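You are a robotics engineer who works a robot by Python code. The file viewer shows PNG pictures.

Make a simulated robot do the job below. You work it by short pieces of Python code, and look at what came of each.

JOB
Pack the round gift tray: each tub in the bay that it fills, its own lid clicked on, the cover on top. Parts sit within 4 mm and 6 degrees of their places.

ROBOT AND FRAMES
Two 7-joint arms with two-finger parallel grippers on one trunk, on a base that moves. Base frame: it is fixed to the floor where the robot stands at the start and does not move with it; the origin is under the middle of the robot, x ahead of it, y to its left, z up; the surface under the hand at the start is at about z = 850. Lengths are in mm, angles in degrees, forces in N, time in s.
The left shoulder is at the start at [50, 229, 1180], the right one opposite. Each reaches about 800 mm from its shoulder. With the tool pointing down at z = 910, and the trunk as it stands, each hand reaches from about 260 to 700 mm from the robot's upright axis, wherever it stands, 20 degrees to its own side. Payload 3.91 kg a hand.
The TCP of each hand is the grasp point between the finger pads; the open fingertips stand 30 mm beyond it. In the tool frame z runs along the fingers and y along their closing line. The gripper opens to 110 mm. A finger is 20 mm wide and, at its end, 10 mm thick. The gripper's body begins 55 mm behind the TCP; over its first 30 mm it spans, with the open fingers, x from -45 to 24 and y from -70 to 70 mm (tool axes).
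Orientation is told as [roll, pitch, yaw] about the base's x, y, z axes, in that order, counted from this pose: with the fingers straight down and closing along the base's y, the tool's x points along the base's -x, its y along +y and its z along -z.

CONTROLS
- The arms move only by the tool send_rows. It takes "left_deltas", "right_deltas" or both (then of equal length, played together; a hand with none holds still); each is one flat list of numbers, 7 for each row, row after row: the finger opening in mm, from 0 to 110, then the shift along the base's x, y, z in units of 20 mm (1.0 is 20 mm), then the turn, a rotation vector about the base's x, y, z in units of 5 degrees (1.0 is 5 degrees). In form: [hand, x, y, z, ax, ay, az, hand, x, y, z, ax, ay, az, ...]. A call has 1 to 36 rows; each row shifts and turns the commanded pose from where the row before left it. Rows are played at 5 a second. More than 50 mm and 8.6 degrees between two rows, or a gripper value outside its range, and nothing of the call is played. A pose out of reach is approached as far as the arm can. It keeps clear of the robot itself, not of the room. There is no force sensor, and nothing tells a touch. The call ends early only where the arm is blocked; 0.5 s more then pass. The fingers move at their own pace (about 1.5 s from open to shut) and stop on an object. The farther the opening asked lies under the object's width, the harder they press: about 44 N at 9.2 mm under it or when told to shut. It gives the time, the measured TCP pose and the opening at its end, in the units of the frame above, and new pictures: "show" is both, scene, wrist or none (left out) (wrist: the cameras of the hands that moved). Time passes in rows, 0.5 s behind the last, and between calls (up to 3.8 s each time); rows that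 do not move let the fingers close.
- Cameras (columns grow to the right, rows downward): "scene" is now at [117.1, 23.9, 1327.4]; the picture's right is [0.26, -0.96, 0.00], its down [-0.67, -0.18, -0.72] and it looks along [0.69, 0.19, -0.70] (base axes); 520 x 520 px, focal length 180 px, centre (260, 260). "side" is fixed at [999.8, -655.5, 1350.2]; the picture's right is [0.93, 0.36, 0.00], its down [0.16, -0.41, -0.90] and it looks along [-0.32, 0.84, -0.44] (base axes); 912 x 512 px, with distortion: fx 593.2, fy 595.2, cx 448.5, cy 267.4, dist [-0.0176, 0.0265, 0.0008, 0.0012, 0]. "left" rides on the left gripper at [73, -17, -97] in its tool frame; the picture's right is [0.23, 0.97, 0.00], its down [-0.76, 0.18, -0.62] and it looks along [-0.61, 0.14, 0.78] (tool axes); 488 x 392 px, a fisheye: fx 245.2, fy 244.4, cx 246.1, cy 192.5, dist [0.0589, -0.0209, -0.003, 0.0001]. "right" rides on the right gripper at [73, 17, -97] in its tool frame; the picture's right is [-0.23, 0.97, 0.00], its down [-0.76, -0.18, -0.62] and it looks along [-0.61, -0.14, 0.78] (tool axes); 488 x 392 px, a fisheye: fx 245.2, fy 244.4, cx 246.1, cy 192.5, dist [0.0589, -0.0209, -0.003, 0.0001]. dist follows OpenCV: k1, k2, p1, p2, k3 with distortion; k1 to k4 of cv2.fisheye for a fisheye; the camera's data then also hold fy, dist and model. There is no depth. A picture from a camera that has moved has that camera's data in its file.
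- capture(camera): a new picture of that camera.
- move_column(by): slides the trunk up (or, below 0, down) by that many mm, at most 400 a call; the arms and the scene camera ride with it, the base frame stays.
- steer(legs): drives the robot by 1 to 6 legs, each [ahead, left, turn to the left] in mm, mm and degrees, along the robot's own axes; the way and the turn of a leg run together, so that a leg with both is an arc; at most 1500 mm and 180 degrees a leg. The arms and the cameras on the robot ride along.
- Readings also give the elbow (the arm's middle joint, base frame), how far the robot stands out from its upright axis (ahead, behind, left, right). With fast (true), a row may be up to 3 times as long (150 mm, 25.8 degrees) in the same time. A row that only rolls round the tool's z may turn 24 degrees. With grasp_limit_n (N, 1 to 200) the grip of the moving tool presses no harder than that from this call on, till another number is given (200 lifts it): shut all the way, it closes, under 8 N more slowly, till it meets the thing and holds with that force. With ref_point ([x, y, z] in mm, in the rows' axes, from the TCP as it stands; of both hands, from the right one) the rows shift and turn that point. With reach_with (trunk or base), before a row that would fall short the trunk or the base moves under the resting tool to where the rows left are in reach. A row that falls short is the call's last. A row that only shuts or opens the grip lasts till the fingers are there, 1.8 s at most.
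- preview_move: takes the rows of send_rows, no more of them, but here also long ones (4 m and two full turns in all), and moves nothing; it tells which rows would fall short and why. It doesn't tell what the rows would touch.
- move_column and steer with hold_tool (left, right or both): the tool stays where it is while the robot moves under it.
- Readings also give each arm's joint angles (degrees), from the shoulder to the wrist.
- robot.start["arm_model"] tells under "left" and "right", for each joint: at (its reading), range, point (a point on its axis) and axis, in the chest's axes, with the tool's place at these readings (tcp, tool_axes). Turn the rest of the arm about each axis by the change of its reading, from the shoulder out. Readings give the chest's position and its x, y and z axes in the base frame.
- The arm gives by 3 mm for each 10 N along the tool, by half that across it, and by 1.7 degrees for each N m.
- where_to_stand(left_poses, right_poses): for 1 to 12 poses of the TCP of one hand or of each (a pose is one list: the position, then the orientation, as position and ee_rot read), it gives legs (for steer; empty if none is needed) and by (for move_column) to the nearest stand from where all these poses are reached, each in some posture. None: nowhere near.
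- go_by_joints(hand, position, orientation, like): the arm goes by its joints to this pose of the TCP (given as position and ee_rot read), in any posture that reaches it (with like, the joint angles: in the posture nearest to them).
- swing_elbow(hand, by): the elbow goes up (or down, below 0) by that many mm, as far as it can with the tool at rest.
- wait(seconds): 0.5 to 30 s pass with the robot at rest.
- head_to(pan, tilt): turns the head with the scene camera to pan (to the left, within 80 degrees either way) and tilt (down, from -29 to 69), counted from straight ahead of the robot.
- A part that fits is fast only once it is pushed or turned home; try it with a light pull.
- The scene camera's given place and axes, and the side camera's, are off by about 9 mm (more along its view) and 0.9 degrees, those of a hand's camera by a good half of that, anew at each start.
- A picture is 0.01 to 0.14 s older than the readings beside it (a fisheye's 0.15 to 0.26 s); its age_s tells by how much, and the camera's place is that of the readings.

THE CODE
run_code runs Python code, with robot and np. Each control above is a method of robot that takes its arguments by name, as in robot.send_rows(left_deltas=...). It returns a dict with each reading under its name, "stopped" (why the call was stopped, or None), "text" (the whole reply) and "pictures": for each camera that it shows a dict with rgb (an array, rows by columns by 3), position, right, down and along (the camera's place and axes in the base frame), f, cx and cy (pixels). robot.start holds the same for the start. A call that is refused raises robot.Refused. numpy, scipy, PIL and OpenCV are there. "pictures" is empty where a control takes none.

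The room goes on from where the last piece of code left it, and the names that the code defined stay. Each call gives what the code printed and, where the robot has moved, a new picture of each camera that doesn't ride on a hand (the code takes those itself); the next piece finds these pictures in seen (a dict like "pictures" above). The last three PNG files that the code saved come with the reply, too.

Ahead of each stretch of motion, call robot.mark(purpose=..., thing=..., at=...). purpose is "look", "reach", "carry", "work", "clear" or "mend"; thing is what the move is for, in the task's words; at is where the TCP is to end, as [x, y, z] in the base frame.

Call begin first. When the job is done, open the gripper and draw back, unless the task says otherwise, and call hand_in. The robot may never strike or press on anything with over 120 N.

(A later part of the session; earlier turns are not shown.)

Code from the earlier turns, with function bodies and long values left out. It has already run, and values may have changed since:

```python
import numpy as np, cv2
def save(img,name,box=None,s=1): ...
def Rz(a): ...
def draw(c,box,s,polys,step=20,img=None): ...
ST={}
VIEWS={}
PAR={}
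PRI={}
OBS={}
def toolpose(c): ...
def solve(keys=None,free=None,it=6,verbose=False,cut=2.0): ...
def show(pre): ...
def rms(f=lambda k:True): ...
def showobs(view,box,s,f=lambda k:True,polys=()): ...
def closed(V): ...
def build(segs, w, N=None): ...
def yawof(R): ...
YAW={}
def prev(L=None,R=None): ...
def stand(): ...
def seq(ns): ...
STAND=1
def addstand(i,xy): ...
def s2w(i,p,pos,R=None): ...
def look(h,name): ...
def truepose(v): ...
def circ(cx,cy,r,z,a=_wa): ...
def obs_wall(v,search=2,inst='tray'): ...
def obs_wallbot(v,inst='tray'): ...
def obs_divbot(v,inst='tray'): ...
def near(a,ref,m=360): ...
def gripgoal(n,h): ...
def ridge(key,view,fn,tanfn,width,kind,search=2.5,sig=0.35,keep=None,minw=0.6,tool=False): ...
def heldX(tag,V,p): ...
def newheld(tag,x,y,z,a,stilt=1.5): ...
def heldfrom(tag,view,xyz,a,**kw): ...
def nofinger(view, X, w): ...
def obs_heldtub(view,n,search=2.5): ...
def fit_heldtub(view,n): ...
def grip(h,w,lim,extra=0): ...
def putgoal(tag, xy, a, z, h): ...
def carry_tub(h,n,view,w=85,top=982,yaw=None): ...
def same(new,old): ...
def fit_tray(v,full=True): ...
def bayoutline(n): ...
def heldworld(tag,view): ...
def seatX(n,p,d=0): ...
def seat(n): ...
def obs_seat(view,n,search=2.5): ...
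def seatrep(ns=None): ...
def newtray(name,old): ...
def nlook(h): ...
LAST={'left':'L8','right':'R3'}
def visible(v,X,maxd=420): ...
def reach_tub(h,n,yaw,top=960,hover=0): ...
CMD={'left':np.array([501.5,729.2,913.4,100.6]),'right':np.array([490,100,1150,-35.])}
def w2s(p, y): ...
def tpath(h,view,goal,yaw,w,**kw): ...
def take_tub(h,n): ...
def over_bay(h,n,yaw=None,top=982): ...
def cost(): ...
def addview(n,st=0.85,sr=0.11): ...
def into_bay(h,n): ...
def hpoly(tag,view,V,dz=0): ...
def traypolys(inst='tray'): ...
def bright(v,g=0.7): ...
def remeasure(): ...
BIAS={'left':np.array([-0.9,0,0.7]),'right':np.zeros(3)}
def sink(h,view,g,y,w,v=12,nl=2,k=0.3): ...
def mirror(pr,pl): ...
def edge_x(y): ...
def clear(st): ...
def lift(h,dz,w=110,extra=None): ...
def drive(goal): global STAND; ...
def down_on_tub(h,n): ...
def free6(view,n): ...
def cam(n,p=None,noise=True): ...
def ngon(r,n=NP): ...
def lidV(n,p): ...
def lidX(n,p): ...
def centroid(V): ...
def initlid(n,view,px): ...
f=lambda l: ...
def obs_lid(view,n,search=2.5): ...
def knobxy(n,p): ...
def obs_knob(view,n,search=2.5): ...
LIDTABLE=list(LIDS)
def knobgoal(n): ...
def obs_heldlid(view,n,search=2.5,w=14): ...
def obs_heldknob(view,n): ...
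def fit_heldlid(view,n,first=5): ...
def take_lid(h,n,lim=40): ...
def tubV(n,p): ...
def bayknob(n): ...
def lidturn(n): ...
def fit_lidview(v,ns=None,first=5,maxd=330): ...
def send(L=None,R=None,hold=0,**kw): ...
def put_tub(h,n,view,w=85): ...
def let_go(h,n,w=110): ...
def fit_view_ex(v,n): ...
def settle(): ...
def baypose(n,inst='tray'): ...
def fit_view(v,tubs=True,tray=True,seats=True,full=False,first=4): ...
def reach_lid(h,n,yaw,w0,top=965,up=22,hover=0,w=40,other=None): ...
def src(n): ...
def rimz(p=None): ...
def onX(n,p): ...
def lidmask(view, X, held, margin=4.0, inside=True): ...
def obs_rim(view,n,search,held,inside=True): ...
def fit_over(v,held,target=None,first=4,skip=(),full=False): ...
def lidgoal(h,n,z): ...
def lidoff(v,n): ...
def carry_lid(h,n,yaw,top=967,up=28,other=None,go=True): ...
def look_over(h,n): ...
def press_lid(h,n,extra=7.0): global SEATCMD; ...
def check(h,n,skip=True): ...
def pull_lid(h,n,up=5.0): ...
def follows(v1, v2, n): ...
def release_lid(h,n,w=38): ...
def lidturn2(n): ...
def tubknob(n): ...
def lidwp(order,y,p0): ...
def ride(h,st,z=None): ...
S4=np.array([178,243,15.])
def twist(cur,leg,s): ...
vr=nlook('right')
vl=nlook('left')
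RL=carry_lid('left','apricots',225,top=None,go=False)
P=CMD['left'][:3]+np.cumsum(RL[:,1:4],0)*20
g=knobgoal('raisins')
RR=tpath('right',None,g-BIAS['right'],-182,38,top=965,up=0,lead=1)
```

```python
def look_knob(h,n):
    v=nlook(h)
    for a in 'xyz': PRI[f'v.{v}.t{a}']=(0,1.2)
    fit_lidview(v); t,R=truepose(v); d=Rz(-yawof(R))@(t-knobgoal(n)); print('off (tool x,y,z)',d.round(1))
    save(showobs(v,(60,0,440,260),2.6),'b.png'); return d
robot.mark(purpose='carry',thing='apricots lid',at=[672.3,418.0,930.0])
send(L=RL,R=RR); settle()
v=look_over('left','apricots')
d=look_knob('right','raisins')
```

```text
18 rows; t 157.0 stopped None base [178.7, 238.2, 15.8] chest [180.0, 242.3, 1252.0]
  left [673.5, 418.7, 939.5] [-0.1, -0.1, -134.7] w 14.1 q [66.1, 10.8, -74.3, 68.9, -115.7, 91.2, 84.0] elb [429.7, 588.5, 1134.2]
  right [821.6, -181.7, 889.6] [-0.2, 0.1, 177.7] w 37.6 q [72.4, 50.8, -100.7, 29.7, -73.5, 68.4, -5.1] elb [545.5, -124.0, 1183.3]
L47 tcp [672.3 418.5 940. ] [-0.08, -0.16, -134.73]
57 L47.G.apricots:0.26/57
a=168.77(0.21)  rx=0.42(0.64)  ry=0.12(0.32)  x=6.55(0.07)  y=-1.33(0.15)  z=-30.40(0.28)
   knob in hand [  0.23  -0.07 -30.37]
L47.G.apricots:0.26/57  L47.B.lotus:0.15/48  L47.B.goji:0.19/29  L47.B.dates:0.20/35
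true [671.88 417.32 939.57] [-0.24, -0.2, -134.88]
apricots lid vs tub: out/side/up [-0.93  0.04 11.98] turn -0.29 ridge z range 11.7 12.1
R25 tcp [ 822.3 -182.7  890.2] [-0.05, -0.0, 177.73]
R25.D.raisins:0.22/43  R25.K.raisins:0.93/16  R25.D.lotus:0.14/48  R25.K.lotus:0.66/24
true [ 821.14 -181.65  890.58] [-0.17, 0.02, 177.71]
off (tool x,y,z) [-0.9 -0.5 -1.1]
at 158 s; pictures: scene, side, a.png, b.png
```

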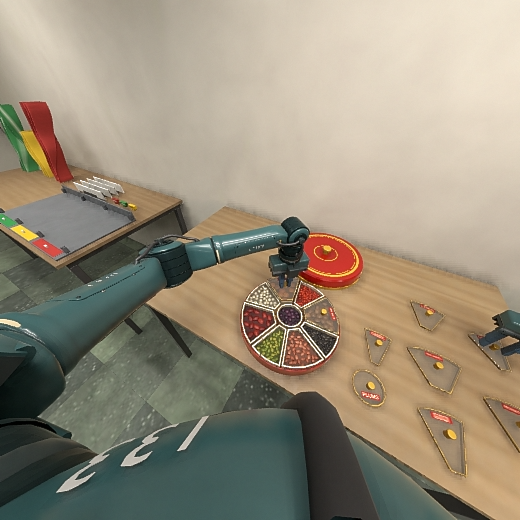

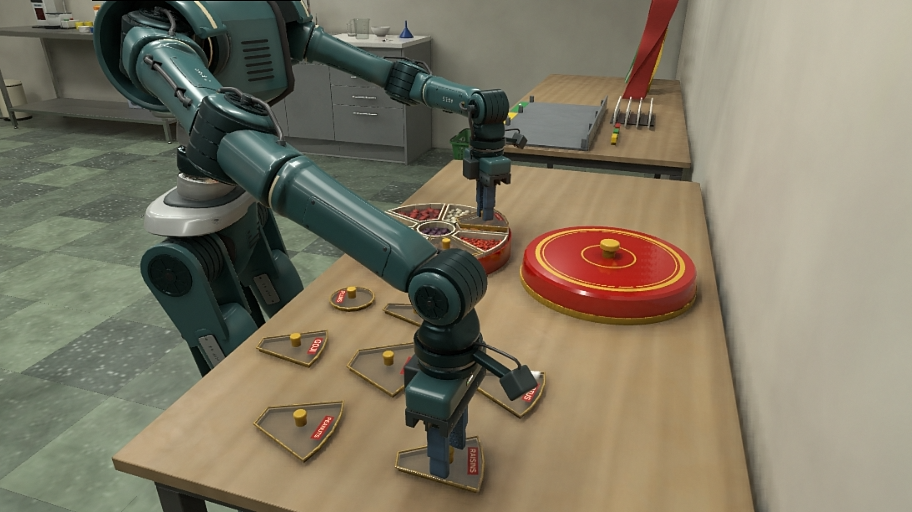

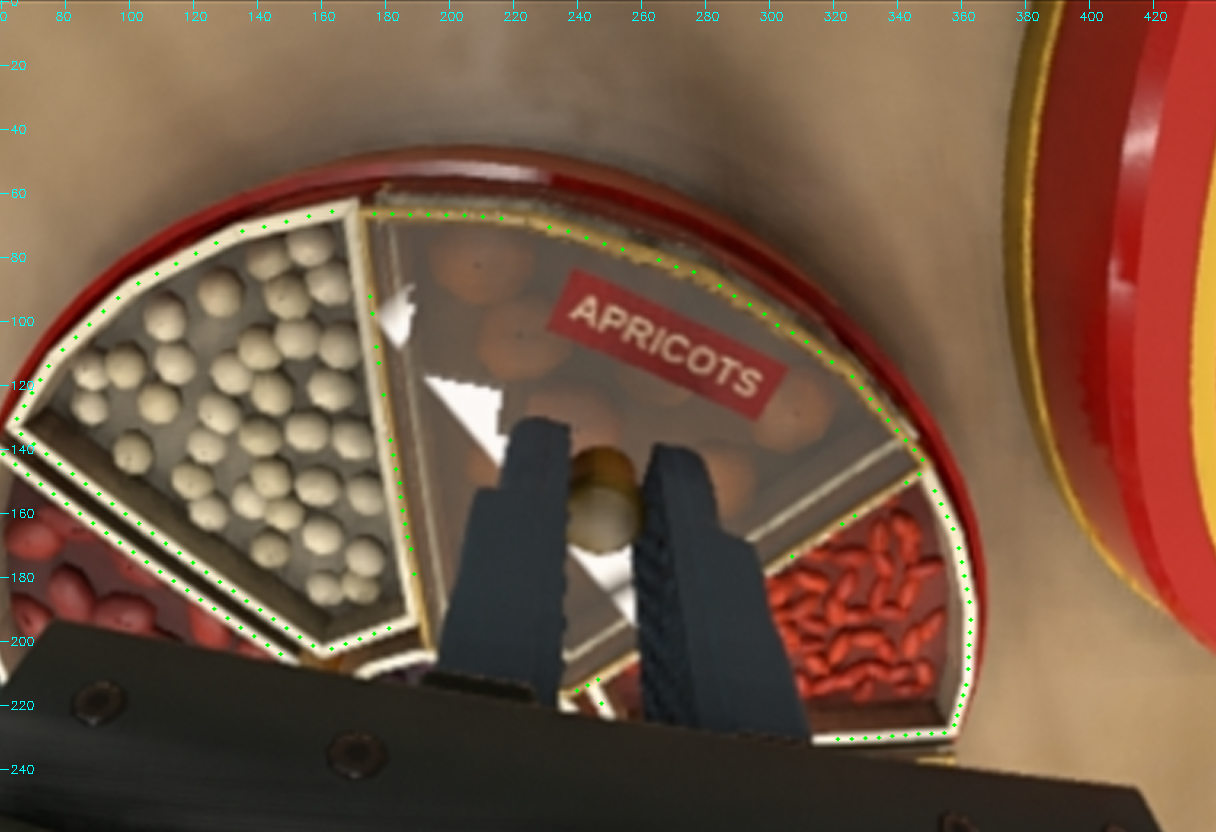

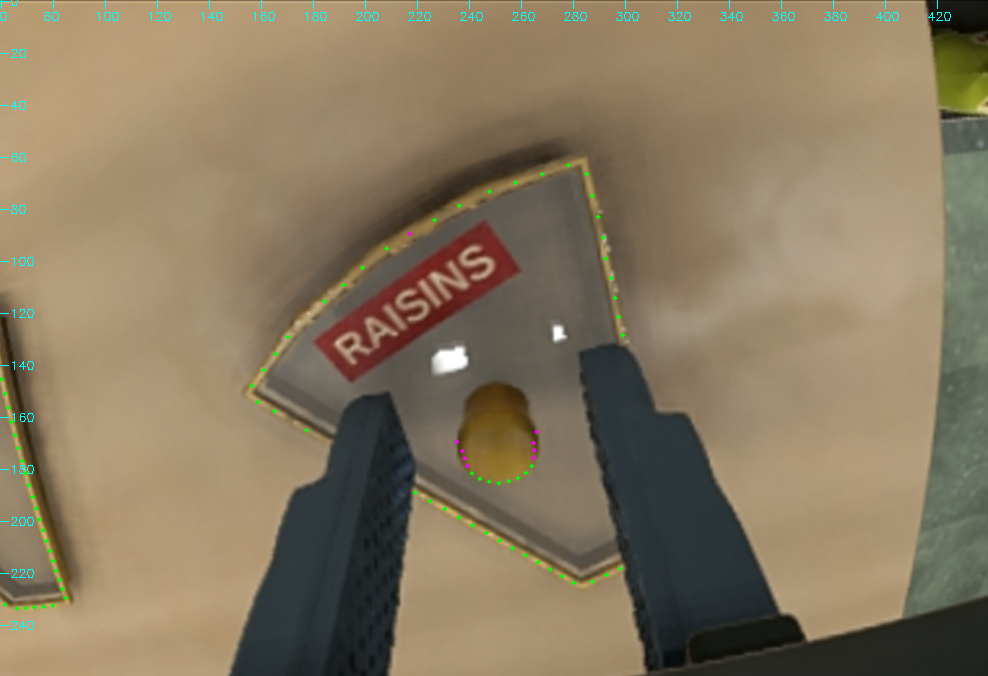

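```python
def press_lid(h,n,extra=7.5,other=None,**kw):
    v=LAST[h]; g,y=lidgoal(h,n,rimz()+2.4); t,R0=truepose(v)
    d=g-t; dy=y-near(yawof(R0),YAW[h])
    if n=='plums': dy=(dy+11.25)%22.5-11.25
    global SEATCMD
    SEATCMD=CMD[h][:3]+d
    print('shift',d.round(2),round(dy,2))
    dz=d[2]-extra; R=build([(0,5,[0,0,dz],[0,0,0]),(0,1,[d[0],d[1],0],[0,0,dy])],0)
    robot.mark(purpose='work',thing=n+' lid',at=g.tolist())
    r=send(**{h[0].upper():R},**(other or {}),**kw); settle()
    print('cmd',CMD[h].round(1),'reads',ST[h+'_position'])
def pre_take(h,n):
    heldfrom('D'+n,LAST[h],[PAR[f'D.{n}.x'],PAR[f'D.{n}.y'],PAR['zt']+PAR['hlid']],PAR[f'D.{n}.a'],stilt=1.0)
def post_take(h,n):
    assert 10<ST[h+'_width']<17; v=LAST[h]
    LIDTABLE.remove(n); v2=nlook(h); same(v2,v); fit_heldlid(v2,n); save(showobs(v2,(60,0,440,260),2.6),'b.png'); return v2
pre_take('right','raisins')
press_lid('left','apricots',other={'R':np.array([[0,0,0,0,0,0,0.]])},grasp_limit_n=40)
vp,d=check('left','apricots'); save(showobs(vp,(60,0,440,260),3.2),'a.png')
post_take('right','raisins')
```

```text
shift [ 0.61  0.53 -9.55] 0.29
5 rows; t 159.3 stopped None base [178.7, 238.2, 15.8] chest [178.8, 242.1, 1252.6]
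  left [674.7, 416.9, 930.2] [-0.1, 0.1, -134.4] w 14.1 q [65.4, 10.2, -74.8, 67.3, -116.2, 90.0, 83.7] elb [426.3, 588.1, 1127.9]
  right [820.8, -183.1, 890.7] [-0.1, 0.2, 177.7] w 13.6 q [72.2, 50.5, -100.7, 29.0, -73.4, 68.4, -5.4] elb [545.6, -127.5, 1183.3]
cmd [674.1 418.5 924.1 225.8] reads [674.8, 416.9, 930.2]
L48 tcp [672.9 417.8 930.5] [-0.16, -0.05, -134.28]
71 L48.G.apricots:0.22/71
a=168.67(0.18)  rx=-0.34(0.60)  ry=0.09(0.29)  x=6.54(0.08)  y=-1.20(0.14)  z=-30.51(0.28)
   knob in hand [  0.22   0.06 -30.51]
L48.G.apricots:0.22/71  L48.B.lotus:0.27/69  L48.B.goji:0.14/35  L48.B.dates:0.29/29
true [672.54 417.53 930.17] [-0.01, -0.04, -134.32]
apricots lid vs tub: out/side/up [-0.13 -0.44  2.44] turn 0.16 ridge z range 2.1 2.8
R26 tcp [ 821.5 -181.7  891.7] [-0.1, 0.01, 177.68]
53 R26.G.raisins:0.29/53
a=-158.83(0.16)  rx=0.23(0.65)  ry=-0.18(0.39)  x=8.46(0.09)  y=2.99(0.07)  z=-31.66(0.37)
   knob in hand [  0.9    0.06 -31.69]
at 160 s; pictures: scene, side, a.png, b.png
```

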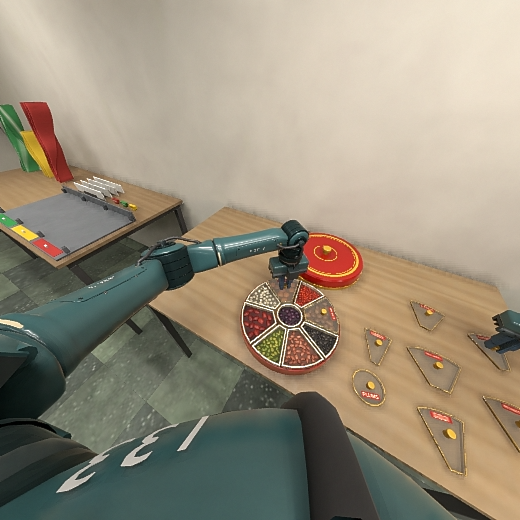

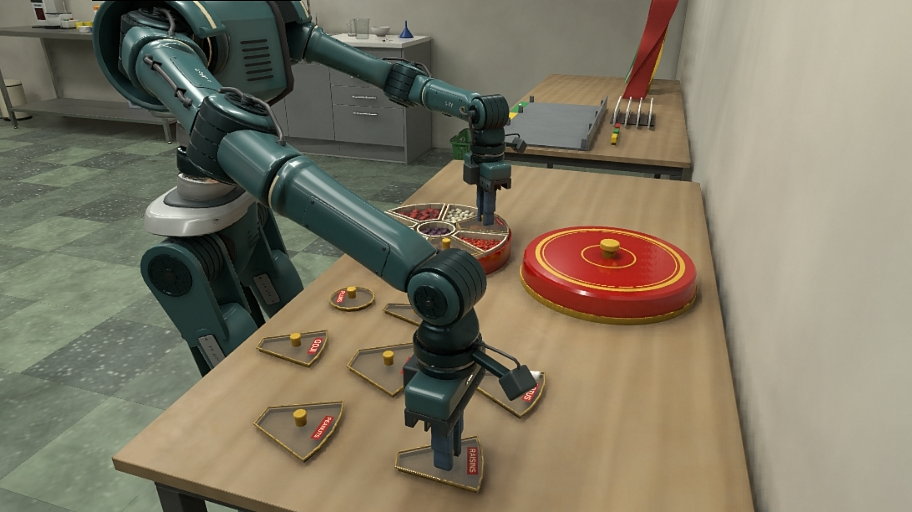

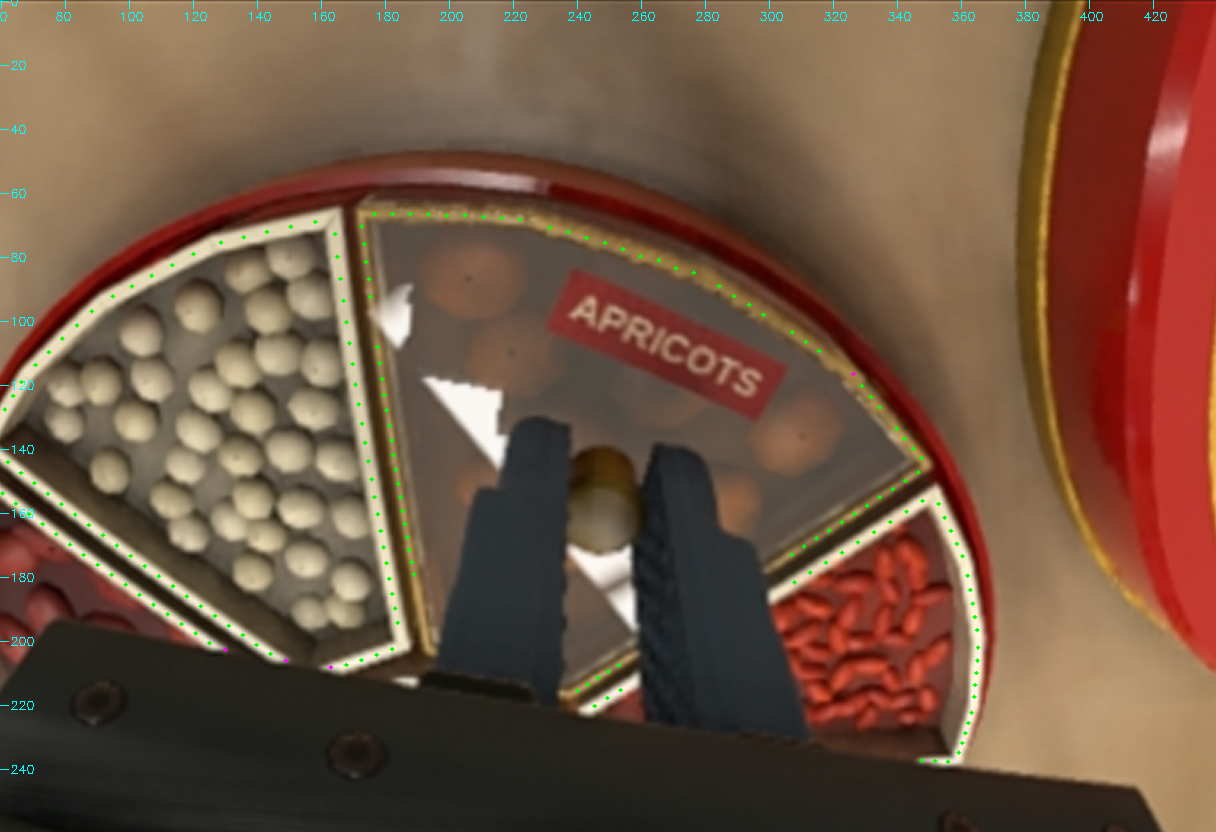

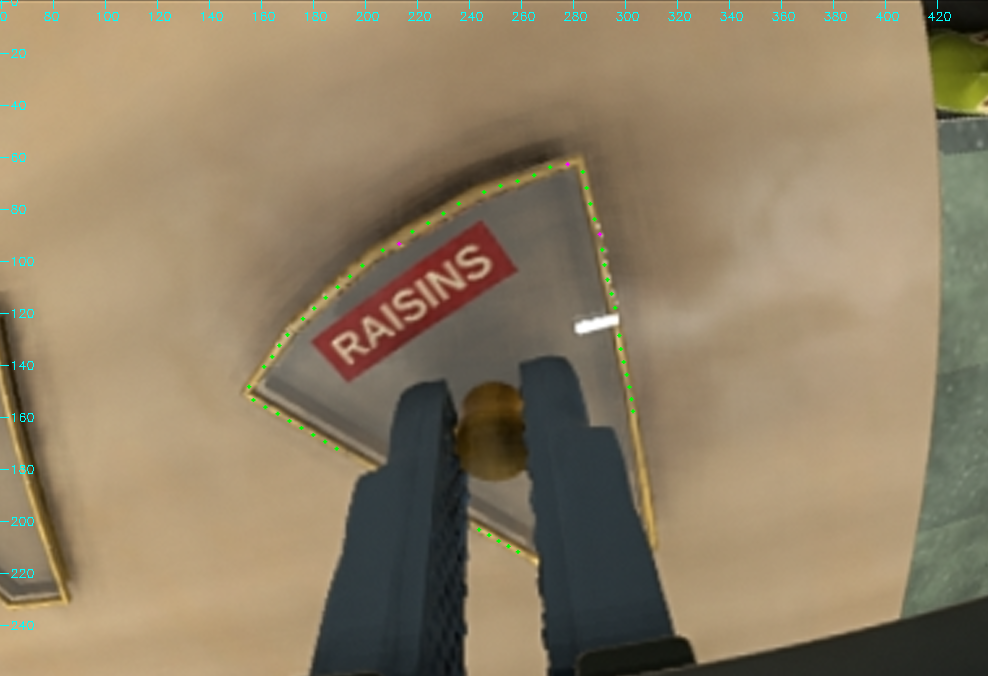

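```python
def pull_check(h,n,vp):
    pull_lid(h,n); v,d=check(h,n); s=follows(vp,v,n); box=(130,10,370,240)
    save(np.hstack([draw(cam(vp),box,3,[],step=20),draw(cam(v),box,3,[],step=20)]),'b.png'); return s,d
s,d=pull_check('left','apricots',vp)
```

```text
3 rows; t 160.6 stopped None base [178.7, 238.2, 15.7] chest [179.1, 242.1, 1254.1]
  left [674.1, 417.3, 935.1] [0.0, 0.0, -134.4] w 14.1 q [65.7, 10.6, -74.5, 68.3, -115.9, 90.6, 84.2] elb [429.4, 588.4, 1130.9]
  right [821.8, -180.8, 889.8] [-0.1, 0.2, 177.7] w 13.6 q [72.4, 50.5, -100.7, 29.2, -73.5, 68.5, -5.3] elb [545.6, -127.5, 1183.3]
cmd [674.1 418.5 936.6 225.8] reads [674.3, 417.5, 935.3]
L49 tcp [672.9 419.6 934.6] [0.02, -0.1, -134.24]
36 L49.G.apricots:0.20/36
a=168.61(0.27)  rx=-0.40(0.71)  ry=0.38(0.66)  x=6.65(0.13)  y=-0.89(0.19)  z=-30.66(0.71)
   knob in hand [  0.33   0.38 -30.62]
L49.G.apricots:0.20/36  L49.B.lotus:0.19/71  L49.B.goji:0.28/31  L49.B.dates:0.24/33
true [672.28 417.42 935.15] [0.03, -0.12, -134.36]
apricots lid vs tub: out/side/up [-0.48 -0.74  7.28] turn 0.07 ridge z range 7.0 7.8
apricots: 4268 px; shift if left behind 3.0 px; best share 0.0 (0 = tub rose with the lid); err at 0 1.0, at 1 289.5
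at 161 s; pictures: scene, side, b.png
```

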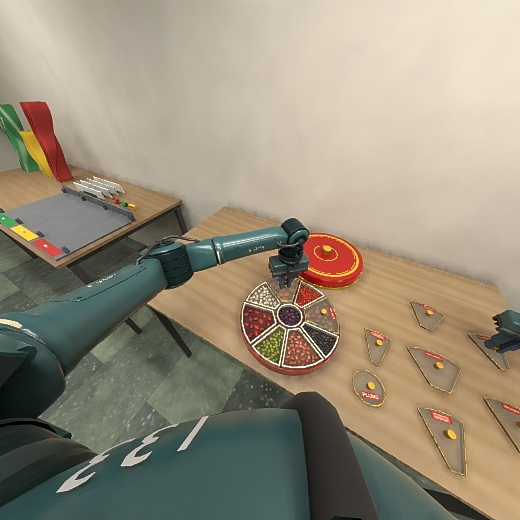

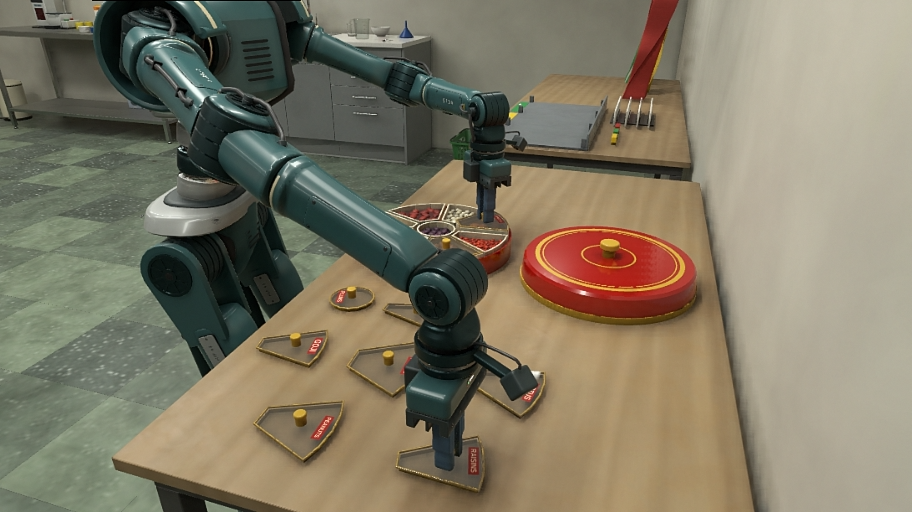

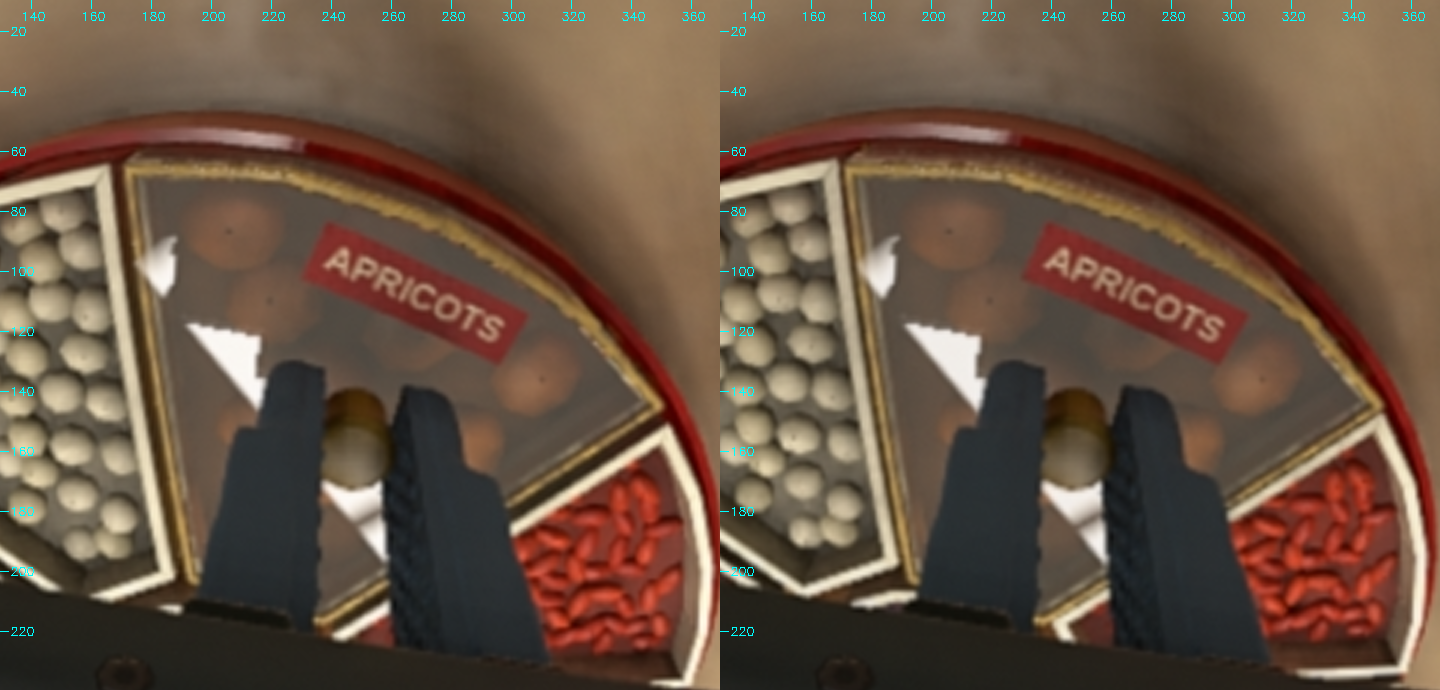

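```python
v=release_lid('left','apricots')
PARK=np.array([480,690,1010.])
RL=tpath('left',None,PARK,215,38,top=1010,up=25)
print((CMD['left'][:3]+np.cumsum(RL[:,1:4],0)*20).round(0))
R=carry_lid('right','raisins',-25,other={'L':RL},go=False)
print(np.c_[CMD['right'][:3]+np.cumsum(R[:,1:4],0)*20,CMD['right'][3]+np.cumsum(R[:,6])*5].round(0))
```

```text
3 rows; t 162.2 stopped None base [178.7, 238.2, 15.8] chest [179.0, 242.1, 1254.2]
  left [675.7, 417.4, 929.4] [-0.1, -0.2, -134.2] w 38.1 q [65.5, 10.3, -74.7, 67.5, -116.1, 90.0, 83.8] elb [428.0, 588.1, 1129.0]
  right [821.8, -180.6, 889.8] [-0.1, 0.2, 177.7] w 13.6 q [72.3, 50.5, -100.7, 29.1, -73.5, 68.5, -5.3] elb [545.6, -127.5, 1183.3]
L50 tcp [674.6 419.2 931.4] [-0.06, -0.17, -134.25]
L50.B.lotus:0.22/53  L50.B.goji:0.14/35  L50.B.apricots:0.29/52  L50.B.dates:0.31/29
true [673.06 418.15 930.43] [0.03, -0.16, -134.25]
  apricots: out 0.1 side 0.9 turn 0.4; hseat 4.69
hon 2.32
[[ 674.  419.  943.]
 [ 674.  419.  971.]
 [ 667.  429.  998.]
 [ 648.  455. 1010.]
 [ 624.  488. 1010.]
 [ 601.  521. 1010.]
 [ 577.  554. 1010.]
 [ 554.  587. 1010.]
 [ 530.  620. 1010.]
 [ 507.  653. 1010.]
 [ 488.  679. 1010.]
 [ 480.  690. 1010.]]
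24 [484.5 364.4 942.4] -23.9 every row is in reach
[[ 822. -182.  903. -182.]
 [ 822. -182.  930. -182.]
 [ 817. -173.  956. -180.]
 [ 803. -151.  967. -173.]
 [ 787. -124.  967. -165.]
 [ 770.  -97.  967. -158.]
 [ 753.  -70.  967. -150.]
 [ 737.  -44.  967. -142.]
 [ 720.  -17.  967. -134.]
 [ 704.   10.  967. -126.]
 [ 687.   37.  967. -118.]
 [ 670.   64.  967. -111.]
 [ 654.   91.  967. -103.]
 [ 637.  118.  967.  -95.]
 [ 620.  145.  967.  -87.]
 [ 604.  172.  967.  -79.]
 [ 587.  199.  967.  -72.]
 [ 571.  226.  967.  -64.]
 [ 554.  253.  967.  -56.]
 [ 537.  280.  967.  -48.]
 [ 521.  307.  967.  -40.]
 [ 504.  334.  967.  -33.]
 [ 491.  356.  955.  -26.]
 [ 486.  364.  943.  -24.]]
at 162 s; pictures: scene, side, a.png
```

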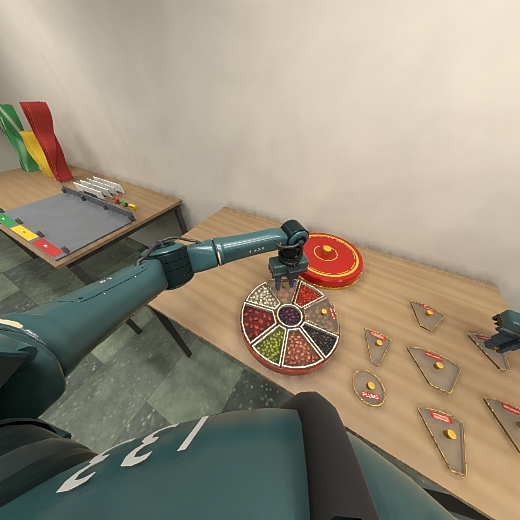

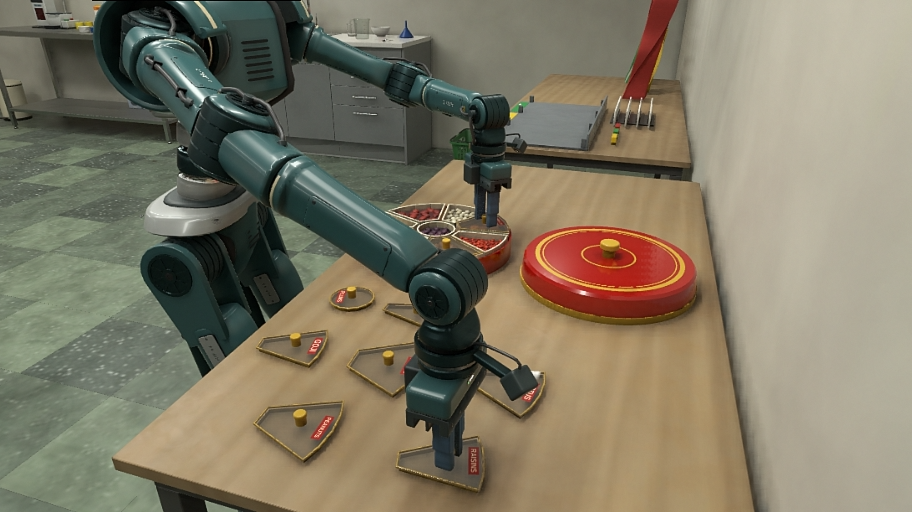

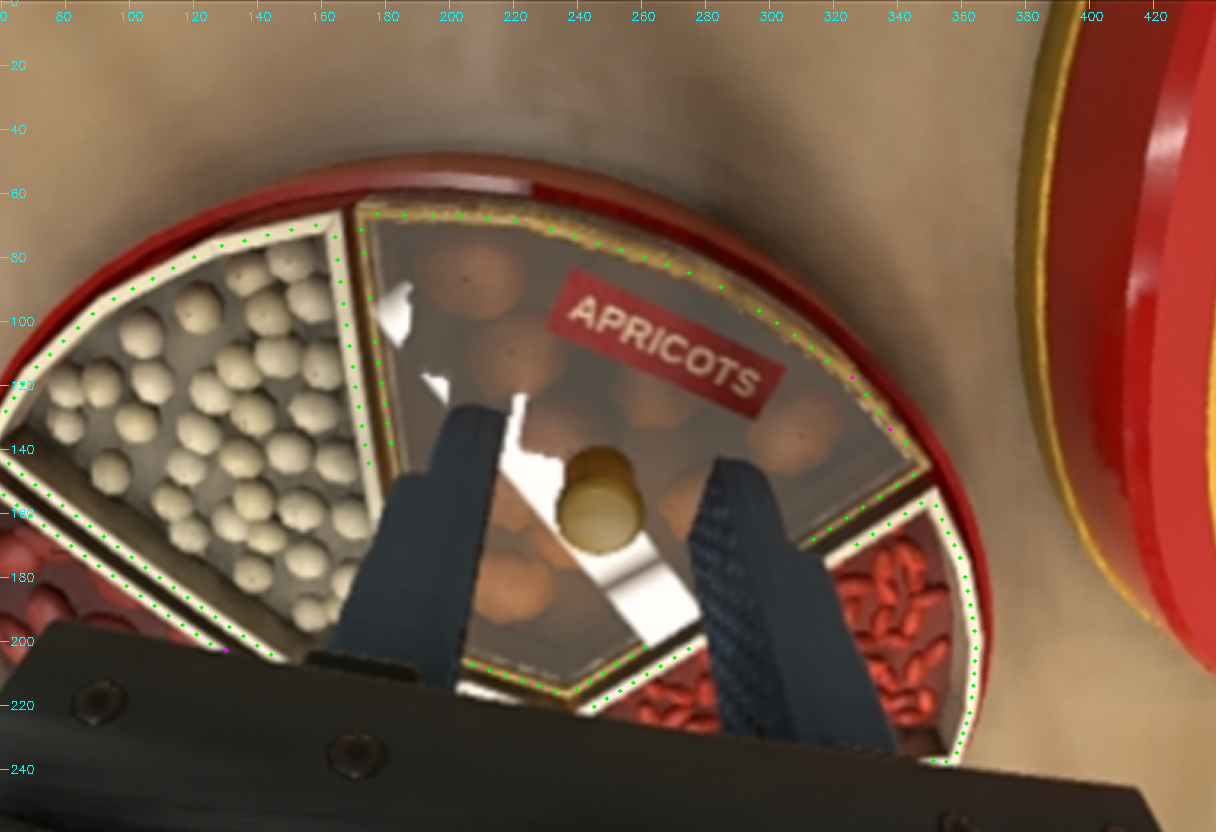

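```python
carry_lid('right','raisins',-25,other={'L':RL})
v=look_over('right','raisins')
```

```text
24 [484.5 364.4 942.4] -23.9 every row is in reach
24 rows; t 168.0 stopped None base [178.7, 238.2, 15.8] chest [180.7, 242.7, 1253.1]
  left [480.4, 690.3, 1007.3] [0.0, -0.7, -144.9] w 38.1 q [58.5, 69.5, -62.5, 109.2, -100.2, 91.6, 56.2] elb [196.6, 780.3, 1195.7]
  right [485.2, 364.6, 942.8] [-0.2, 0.4, -24.1] w 13.6 q [85.7, 7.7, -108.2, 105.4, -99.1, 73.0, -40.4] elb [592.4, 98.0, 1219.3]
R27 tcp [486.8 364.9 943. ] [-0.31, 0.34, -24.21]
33 R27.G.raisins:0.28/33
a=-158.75(0.22)  rx=0.14(0.88)  ry=-0.31(0.94)  x=8.77(0.13)  y=2.74(0.09)  z=-32.47(0.73)
   knob in hand [  1.21  -0.2  -32.52]
R27.G.raisins:0.28/33  R27.B.lotus:0.30/39  R27.B.dates:0.28/83  R27.B.raisins:0.21/4  R27.B.peanuts:0.21/22  R27.B.plums:0.10/9
true [485.9  364.68 942.03] [-0.14, 0.28, -24.14]
raisins lid vs tub: out/side/up [-1.37  0.06 12.28] turn -0.16 ridge z range 12.3 12.3
at 169 s; pictures: scene, side, a.png
```

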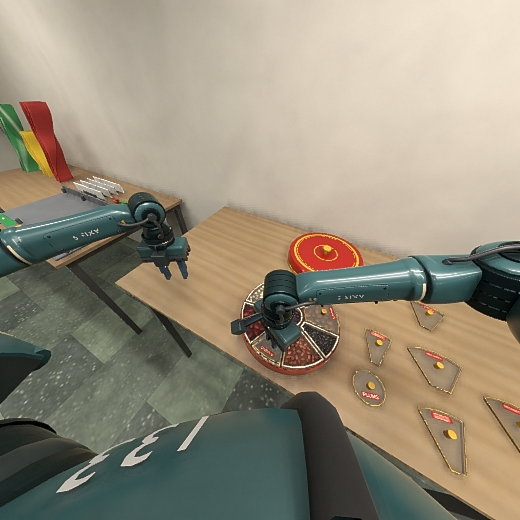

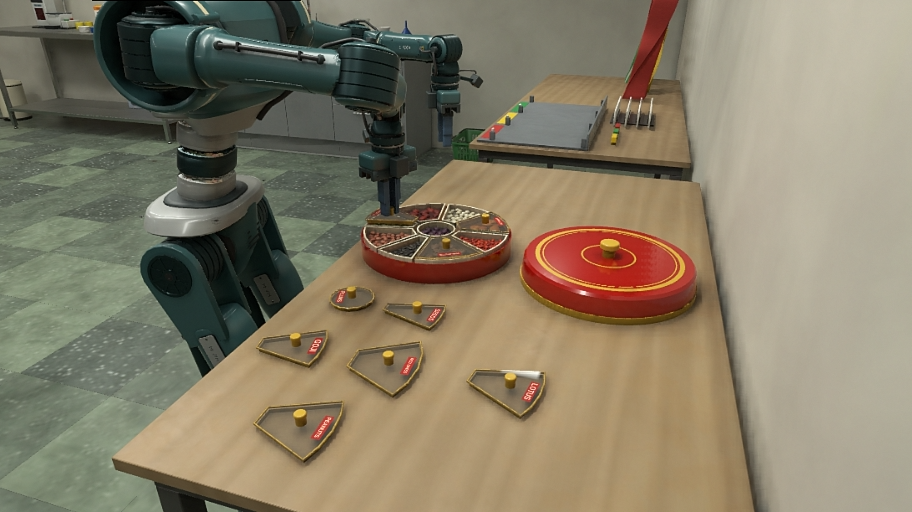

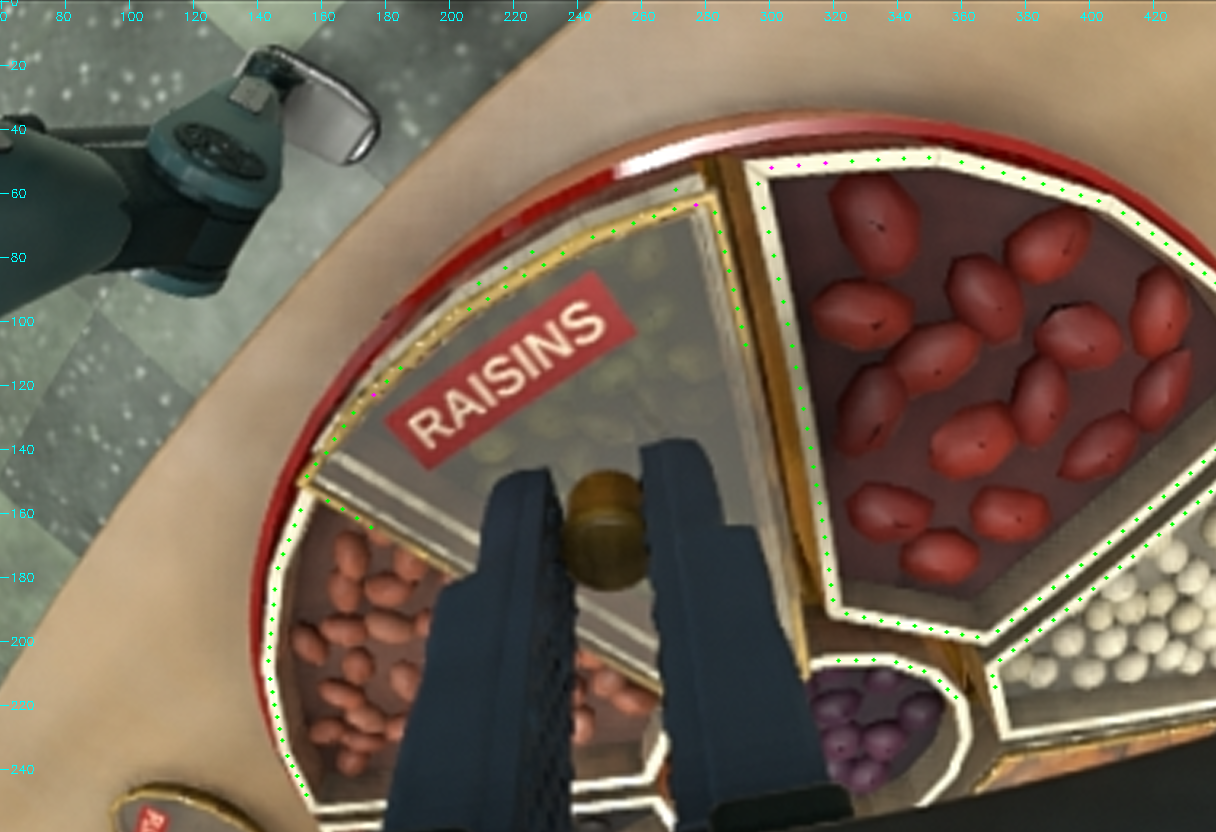

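```python
def joint_held(n):
    ks=[k for k in OBS if k.endswith('.G.'+n)]; solve(keys=ks,free=lambda q:q.startswith('H.'),cut=2); rms(lambda q:q in ks); show(f'H.D{n}.')
joint_held('raisins'); lidoff(v,'raisins')
def finish_lid(h,n):
    press_lid(h,n); vp,d=check(h,n); save(showobs(vp,(60,0,440,260),3.2),'a.png')
    if not(1.2<d[2]<3.6 and np.hypot(*d[:2])<1.5): print('NOT SEATED AS EXPECTED'); return False
    s,d=pull_check(h,n,vp)
    if abs(s)>0.15 or d[2]<5: print('PULL CHECK UNCLEAR'); return False
    release_lid(h,n); return True
ok=finish_lid('right','raisins'); print(ok)
```

```text
R26.G.raisins:0.36/53  R27.G.raisins:0.36/33
a=-158.59(0.14)  rx=0.98(0.58)  ry=-0.07(0.34)  x=8.52(0.08)  y=2.90(0.05)  z=-31.52(0.36)
raisins lid vs tub: out/side/up [-1.2  -0.19 13.23] turn 0.01 ridge z range 12.5 13.8
shift [ -1.38  -0.14 -10.88] -0.01
5 rows; t 169.7 stopped None base [178.7, 238.2, 15.7] chest [179.4, 242.0, 1252.5]
  left [479.5, 689.6, 1008.8] [0.0, -0.6, -144.9] w 38.1 q [58.5, 69.5, -62.5, 109.2, -100.3, 91.5, 56.2] elb [195.5, 780.1, 1192.9]
  right [484.5, 365.0, 931.6] [0.2, 0.1, -24.3] w 13.6 q [84.5, 7.3, -109.3, 104.8, -100.9, 72.2, -39.7] elb [593.1, 100.8, 1215.2]
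cmd [484.1 364.3 924.6 -23.8] reads [484.4, 365.1, 931.6]
R28 tcp [486.1 364.9 932.8] [0.18, -0.09, -24.26]
43 R28.G.raisins:0.17/43
a=-158.68(0.22)  rx=0.02(0.83)  ry=0.09(0.41)  x=8.57(0.12)  y=2.62(0.09)  z=-32.40(0.54)
   knob in hand [  1.02  -0.33 -32.39]
R28.G.raisins:0.17/43  R28.B.lotus:0.31/32  R28.B.dates:0.30/83  R28.B.peanuts:0.19/29  R28.B.plums:0.10/5
true [484.78 364.19 931.54] [0.17, -0.04, -24.14]
raisins lid vs tub: out/side/up [-0.28  0.53  1.93] turn -0.09 ridge z range 1.8 2.1
3 rows; t 171.2 stopped None base [178.7, 238.2, 15.8] chest [179.4, 243.4, 1251.6]
  left [480.6, 690.9, 1008.9] [0.0, -0.7, -144.9] w 38.1 q [58.6, 69.5, -62.5, 109.2, -100.1, 91.7, 56.2] elb [194.3, 780.2, 1194.5]
  right [484.3, 364.1, 934.7] [0.3, 0.0, -24.3] w 13.6 q [84.9, 7.5, -109.1, 105.5, -100.7, 72.4, -39.5] elb [588.6, 101.6, 1221.1]
cmd [484.1 364.3 937.1 -23.8] reads [484.3, 364.1, 934.8]
R29 tcp [485.7 365.  935.2] [0.15, -0.02, -24.24]
29 R29.G.raisins:0.23/29
a=-158.58(0.28)  rx=-0.36(0.90)  ry=0.29(0.73)  x=8.42(0.21)  y=2.58(0.10)  z=-31.34(0.87)
   knob in hand [  0.87  -0.38 -31.28]
R29.G.raisins:0.23/29  R29.B.lotus:0.27/35  R29.B.dates:0.23/83  R29.B.peanuts:0.19/20  R29.B.plums:0.13/7
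true [484.56 364.07 933.82] [0.29, -0.1, -24.22]
raisins lid vs tub: out/side/up [0.04 0.61 5.28] turn -0.06 ridge z range 5.1 5.5
raisins: 1197 px; shift if left behind 1.3 px; best share 0.1 (0 = tub rose with the lid); err at 0 1.1, at 1 6.7
3 rows; t 172.8 stopped None base [178.7, 238.2, 15.8] chest [179.0, 243.0, 1251.8]
  left [480.2, 690.7, 1008.8] [0.0, -0.6, -144.9] w 38.1 q [58.6, 69.5, -62.5, 109.2, -100.2, 91.6, 56.2] elb [195.0, 779.4, 1194.9]
  right [483.3, 363.3, 930.7] [-0.4, -0.1, -24.2] w 37.3 q [84.5, 7.2, -109.4, 104.9, -100.6, 72.5, -39.7] elb [593.6, 99.3, 1218.5]
R30 tcp [484.4 363.4 930.4] [-0.45, 0.01, -24.16]
R30.B.lotus:0.30/32  R30.B.dates:0.28/69  R30.B.raisins:0.14/11  R30.B.peanuts:0.17/34
true [483.48 362.65 930.37] [-0.4, -0.02, -24.1]
  raisins: out -1.3 side -1.3 turn -0.3; hseat 4.69
hon 2.32
True
at 173 s; pictures: scene, side, b.png, a.png
```

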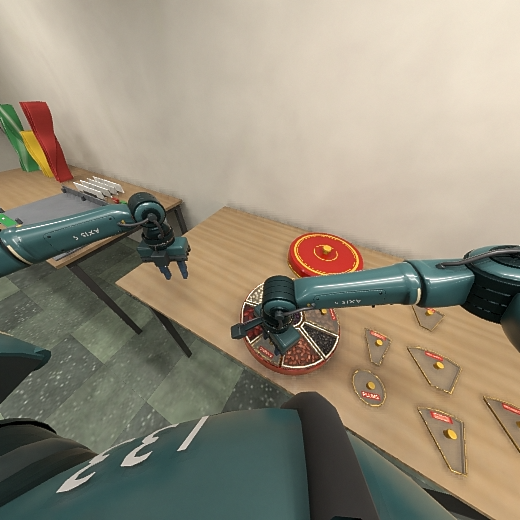

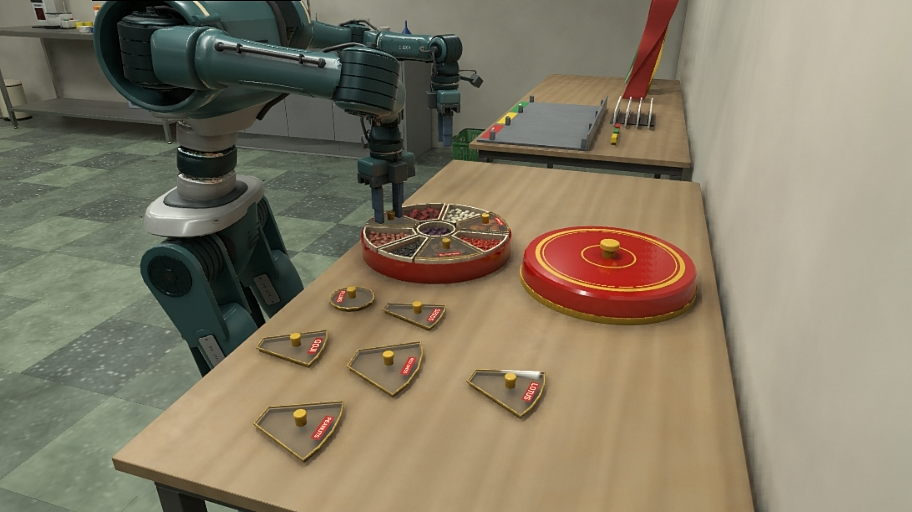

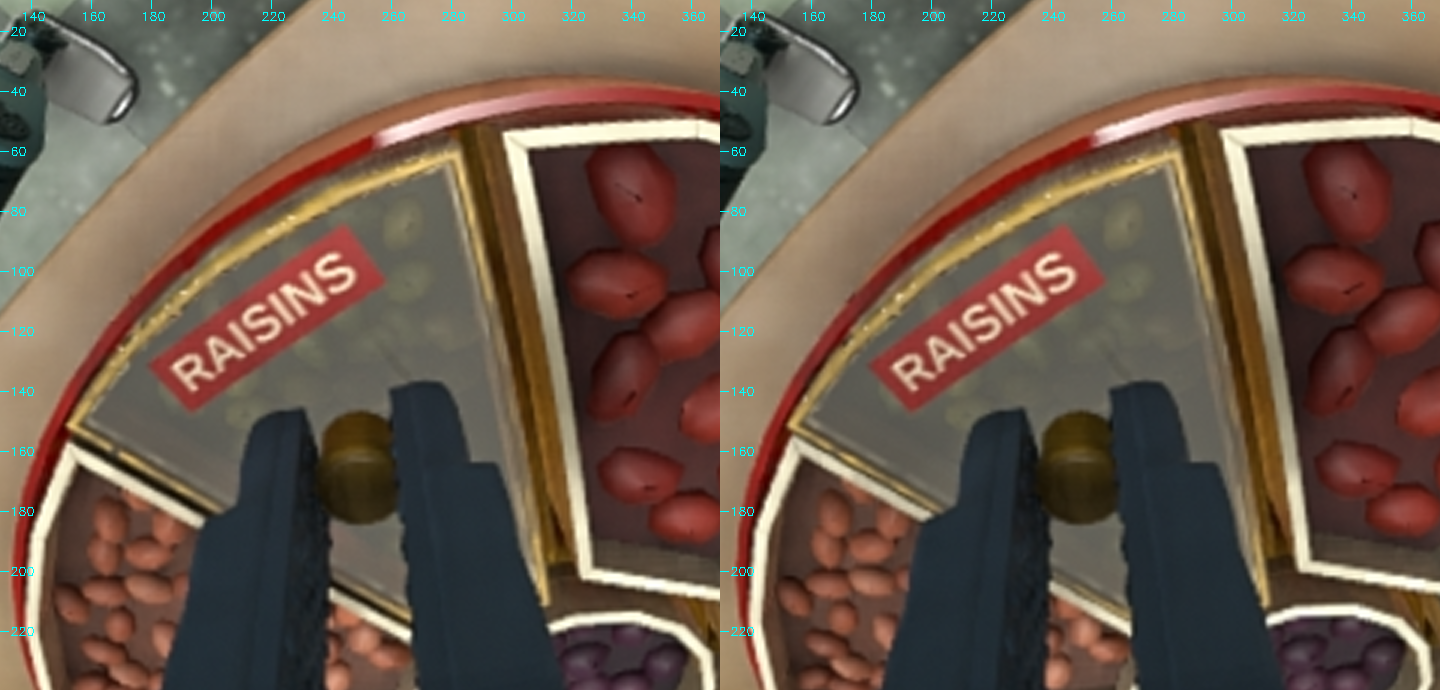

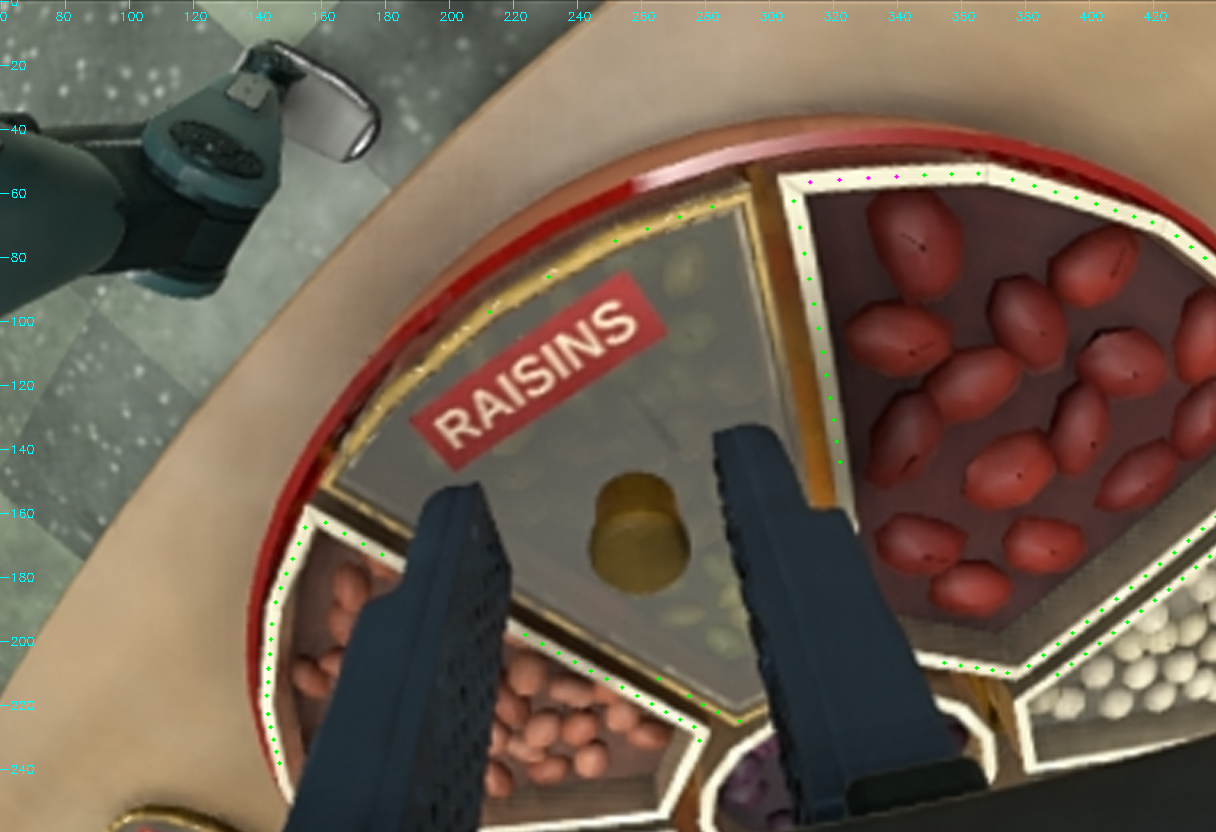

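```python
v='R30'; n='raisins'
print({k:round(PRI[f'B.{n}.{k}'][0],2) for k in 'xya'}, baypose(n))
for a,s in (('x',4),('y',4),('a',3)): PRI[f'B.{n}.{a}']=(PAR[f'B.{n}.{a}'],s)
for s in (6,3,2):
    print(obs_rim(v,n,s,None),end=' '); solve(keys=[f'{v}.B.{n}'],free=lambda q:q.startswith(f'B.{n}.'),cut=3)
rms(lambda k:k==f'{v}.B.{n}'); seatrep()
save(showobs(v,(120,20,400,250),4.2,polys=[(bayoutline(n),(0,255,255)),(closed(onX(n,PAR)),(255,0,255))]),'a.png')
```

```text
{'x': np.float64(493.48), 'y': np.float64(363.7), 'a': np.float64(177.27)} (array([493.37516761, 364.36661726]), np.float64(177.4032390703053))
30 30 30 R30.B.raisins:0.19/30
  lotus: out -1.0 side -1.1 turn -0.0;  goji: out -1.4 side -0.2 turn 0.3;  apricots: out 0.1 side 0.9 turn 0.4;  seeds: out -0.4 side 1.1 turn -0.2;  dates: out 0.5 side -0.7 turn 0.3;  raisins: out -1.4 side -1.4 turn -0.4;  peanuts: out -1.8 side -0.0 turn 0.1;  walnuts: out -0.1 side 0.1 turn -0.4; hseat 4.69
at 173 s; pictures: a.png
```

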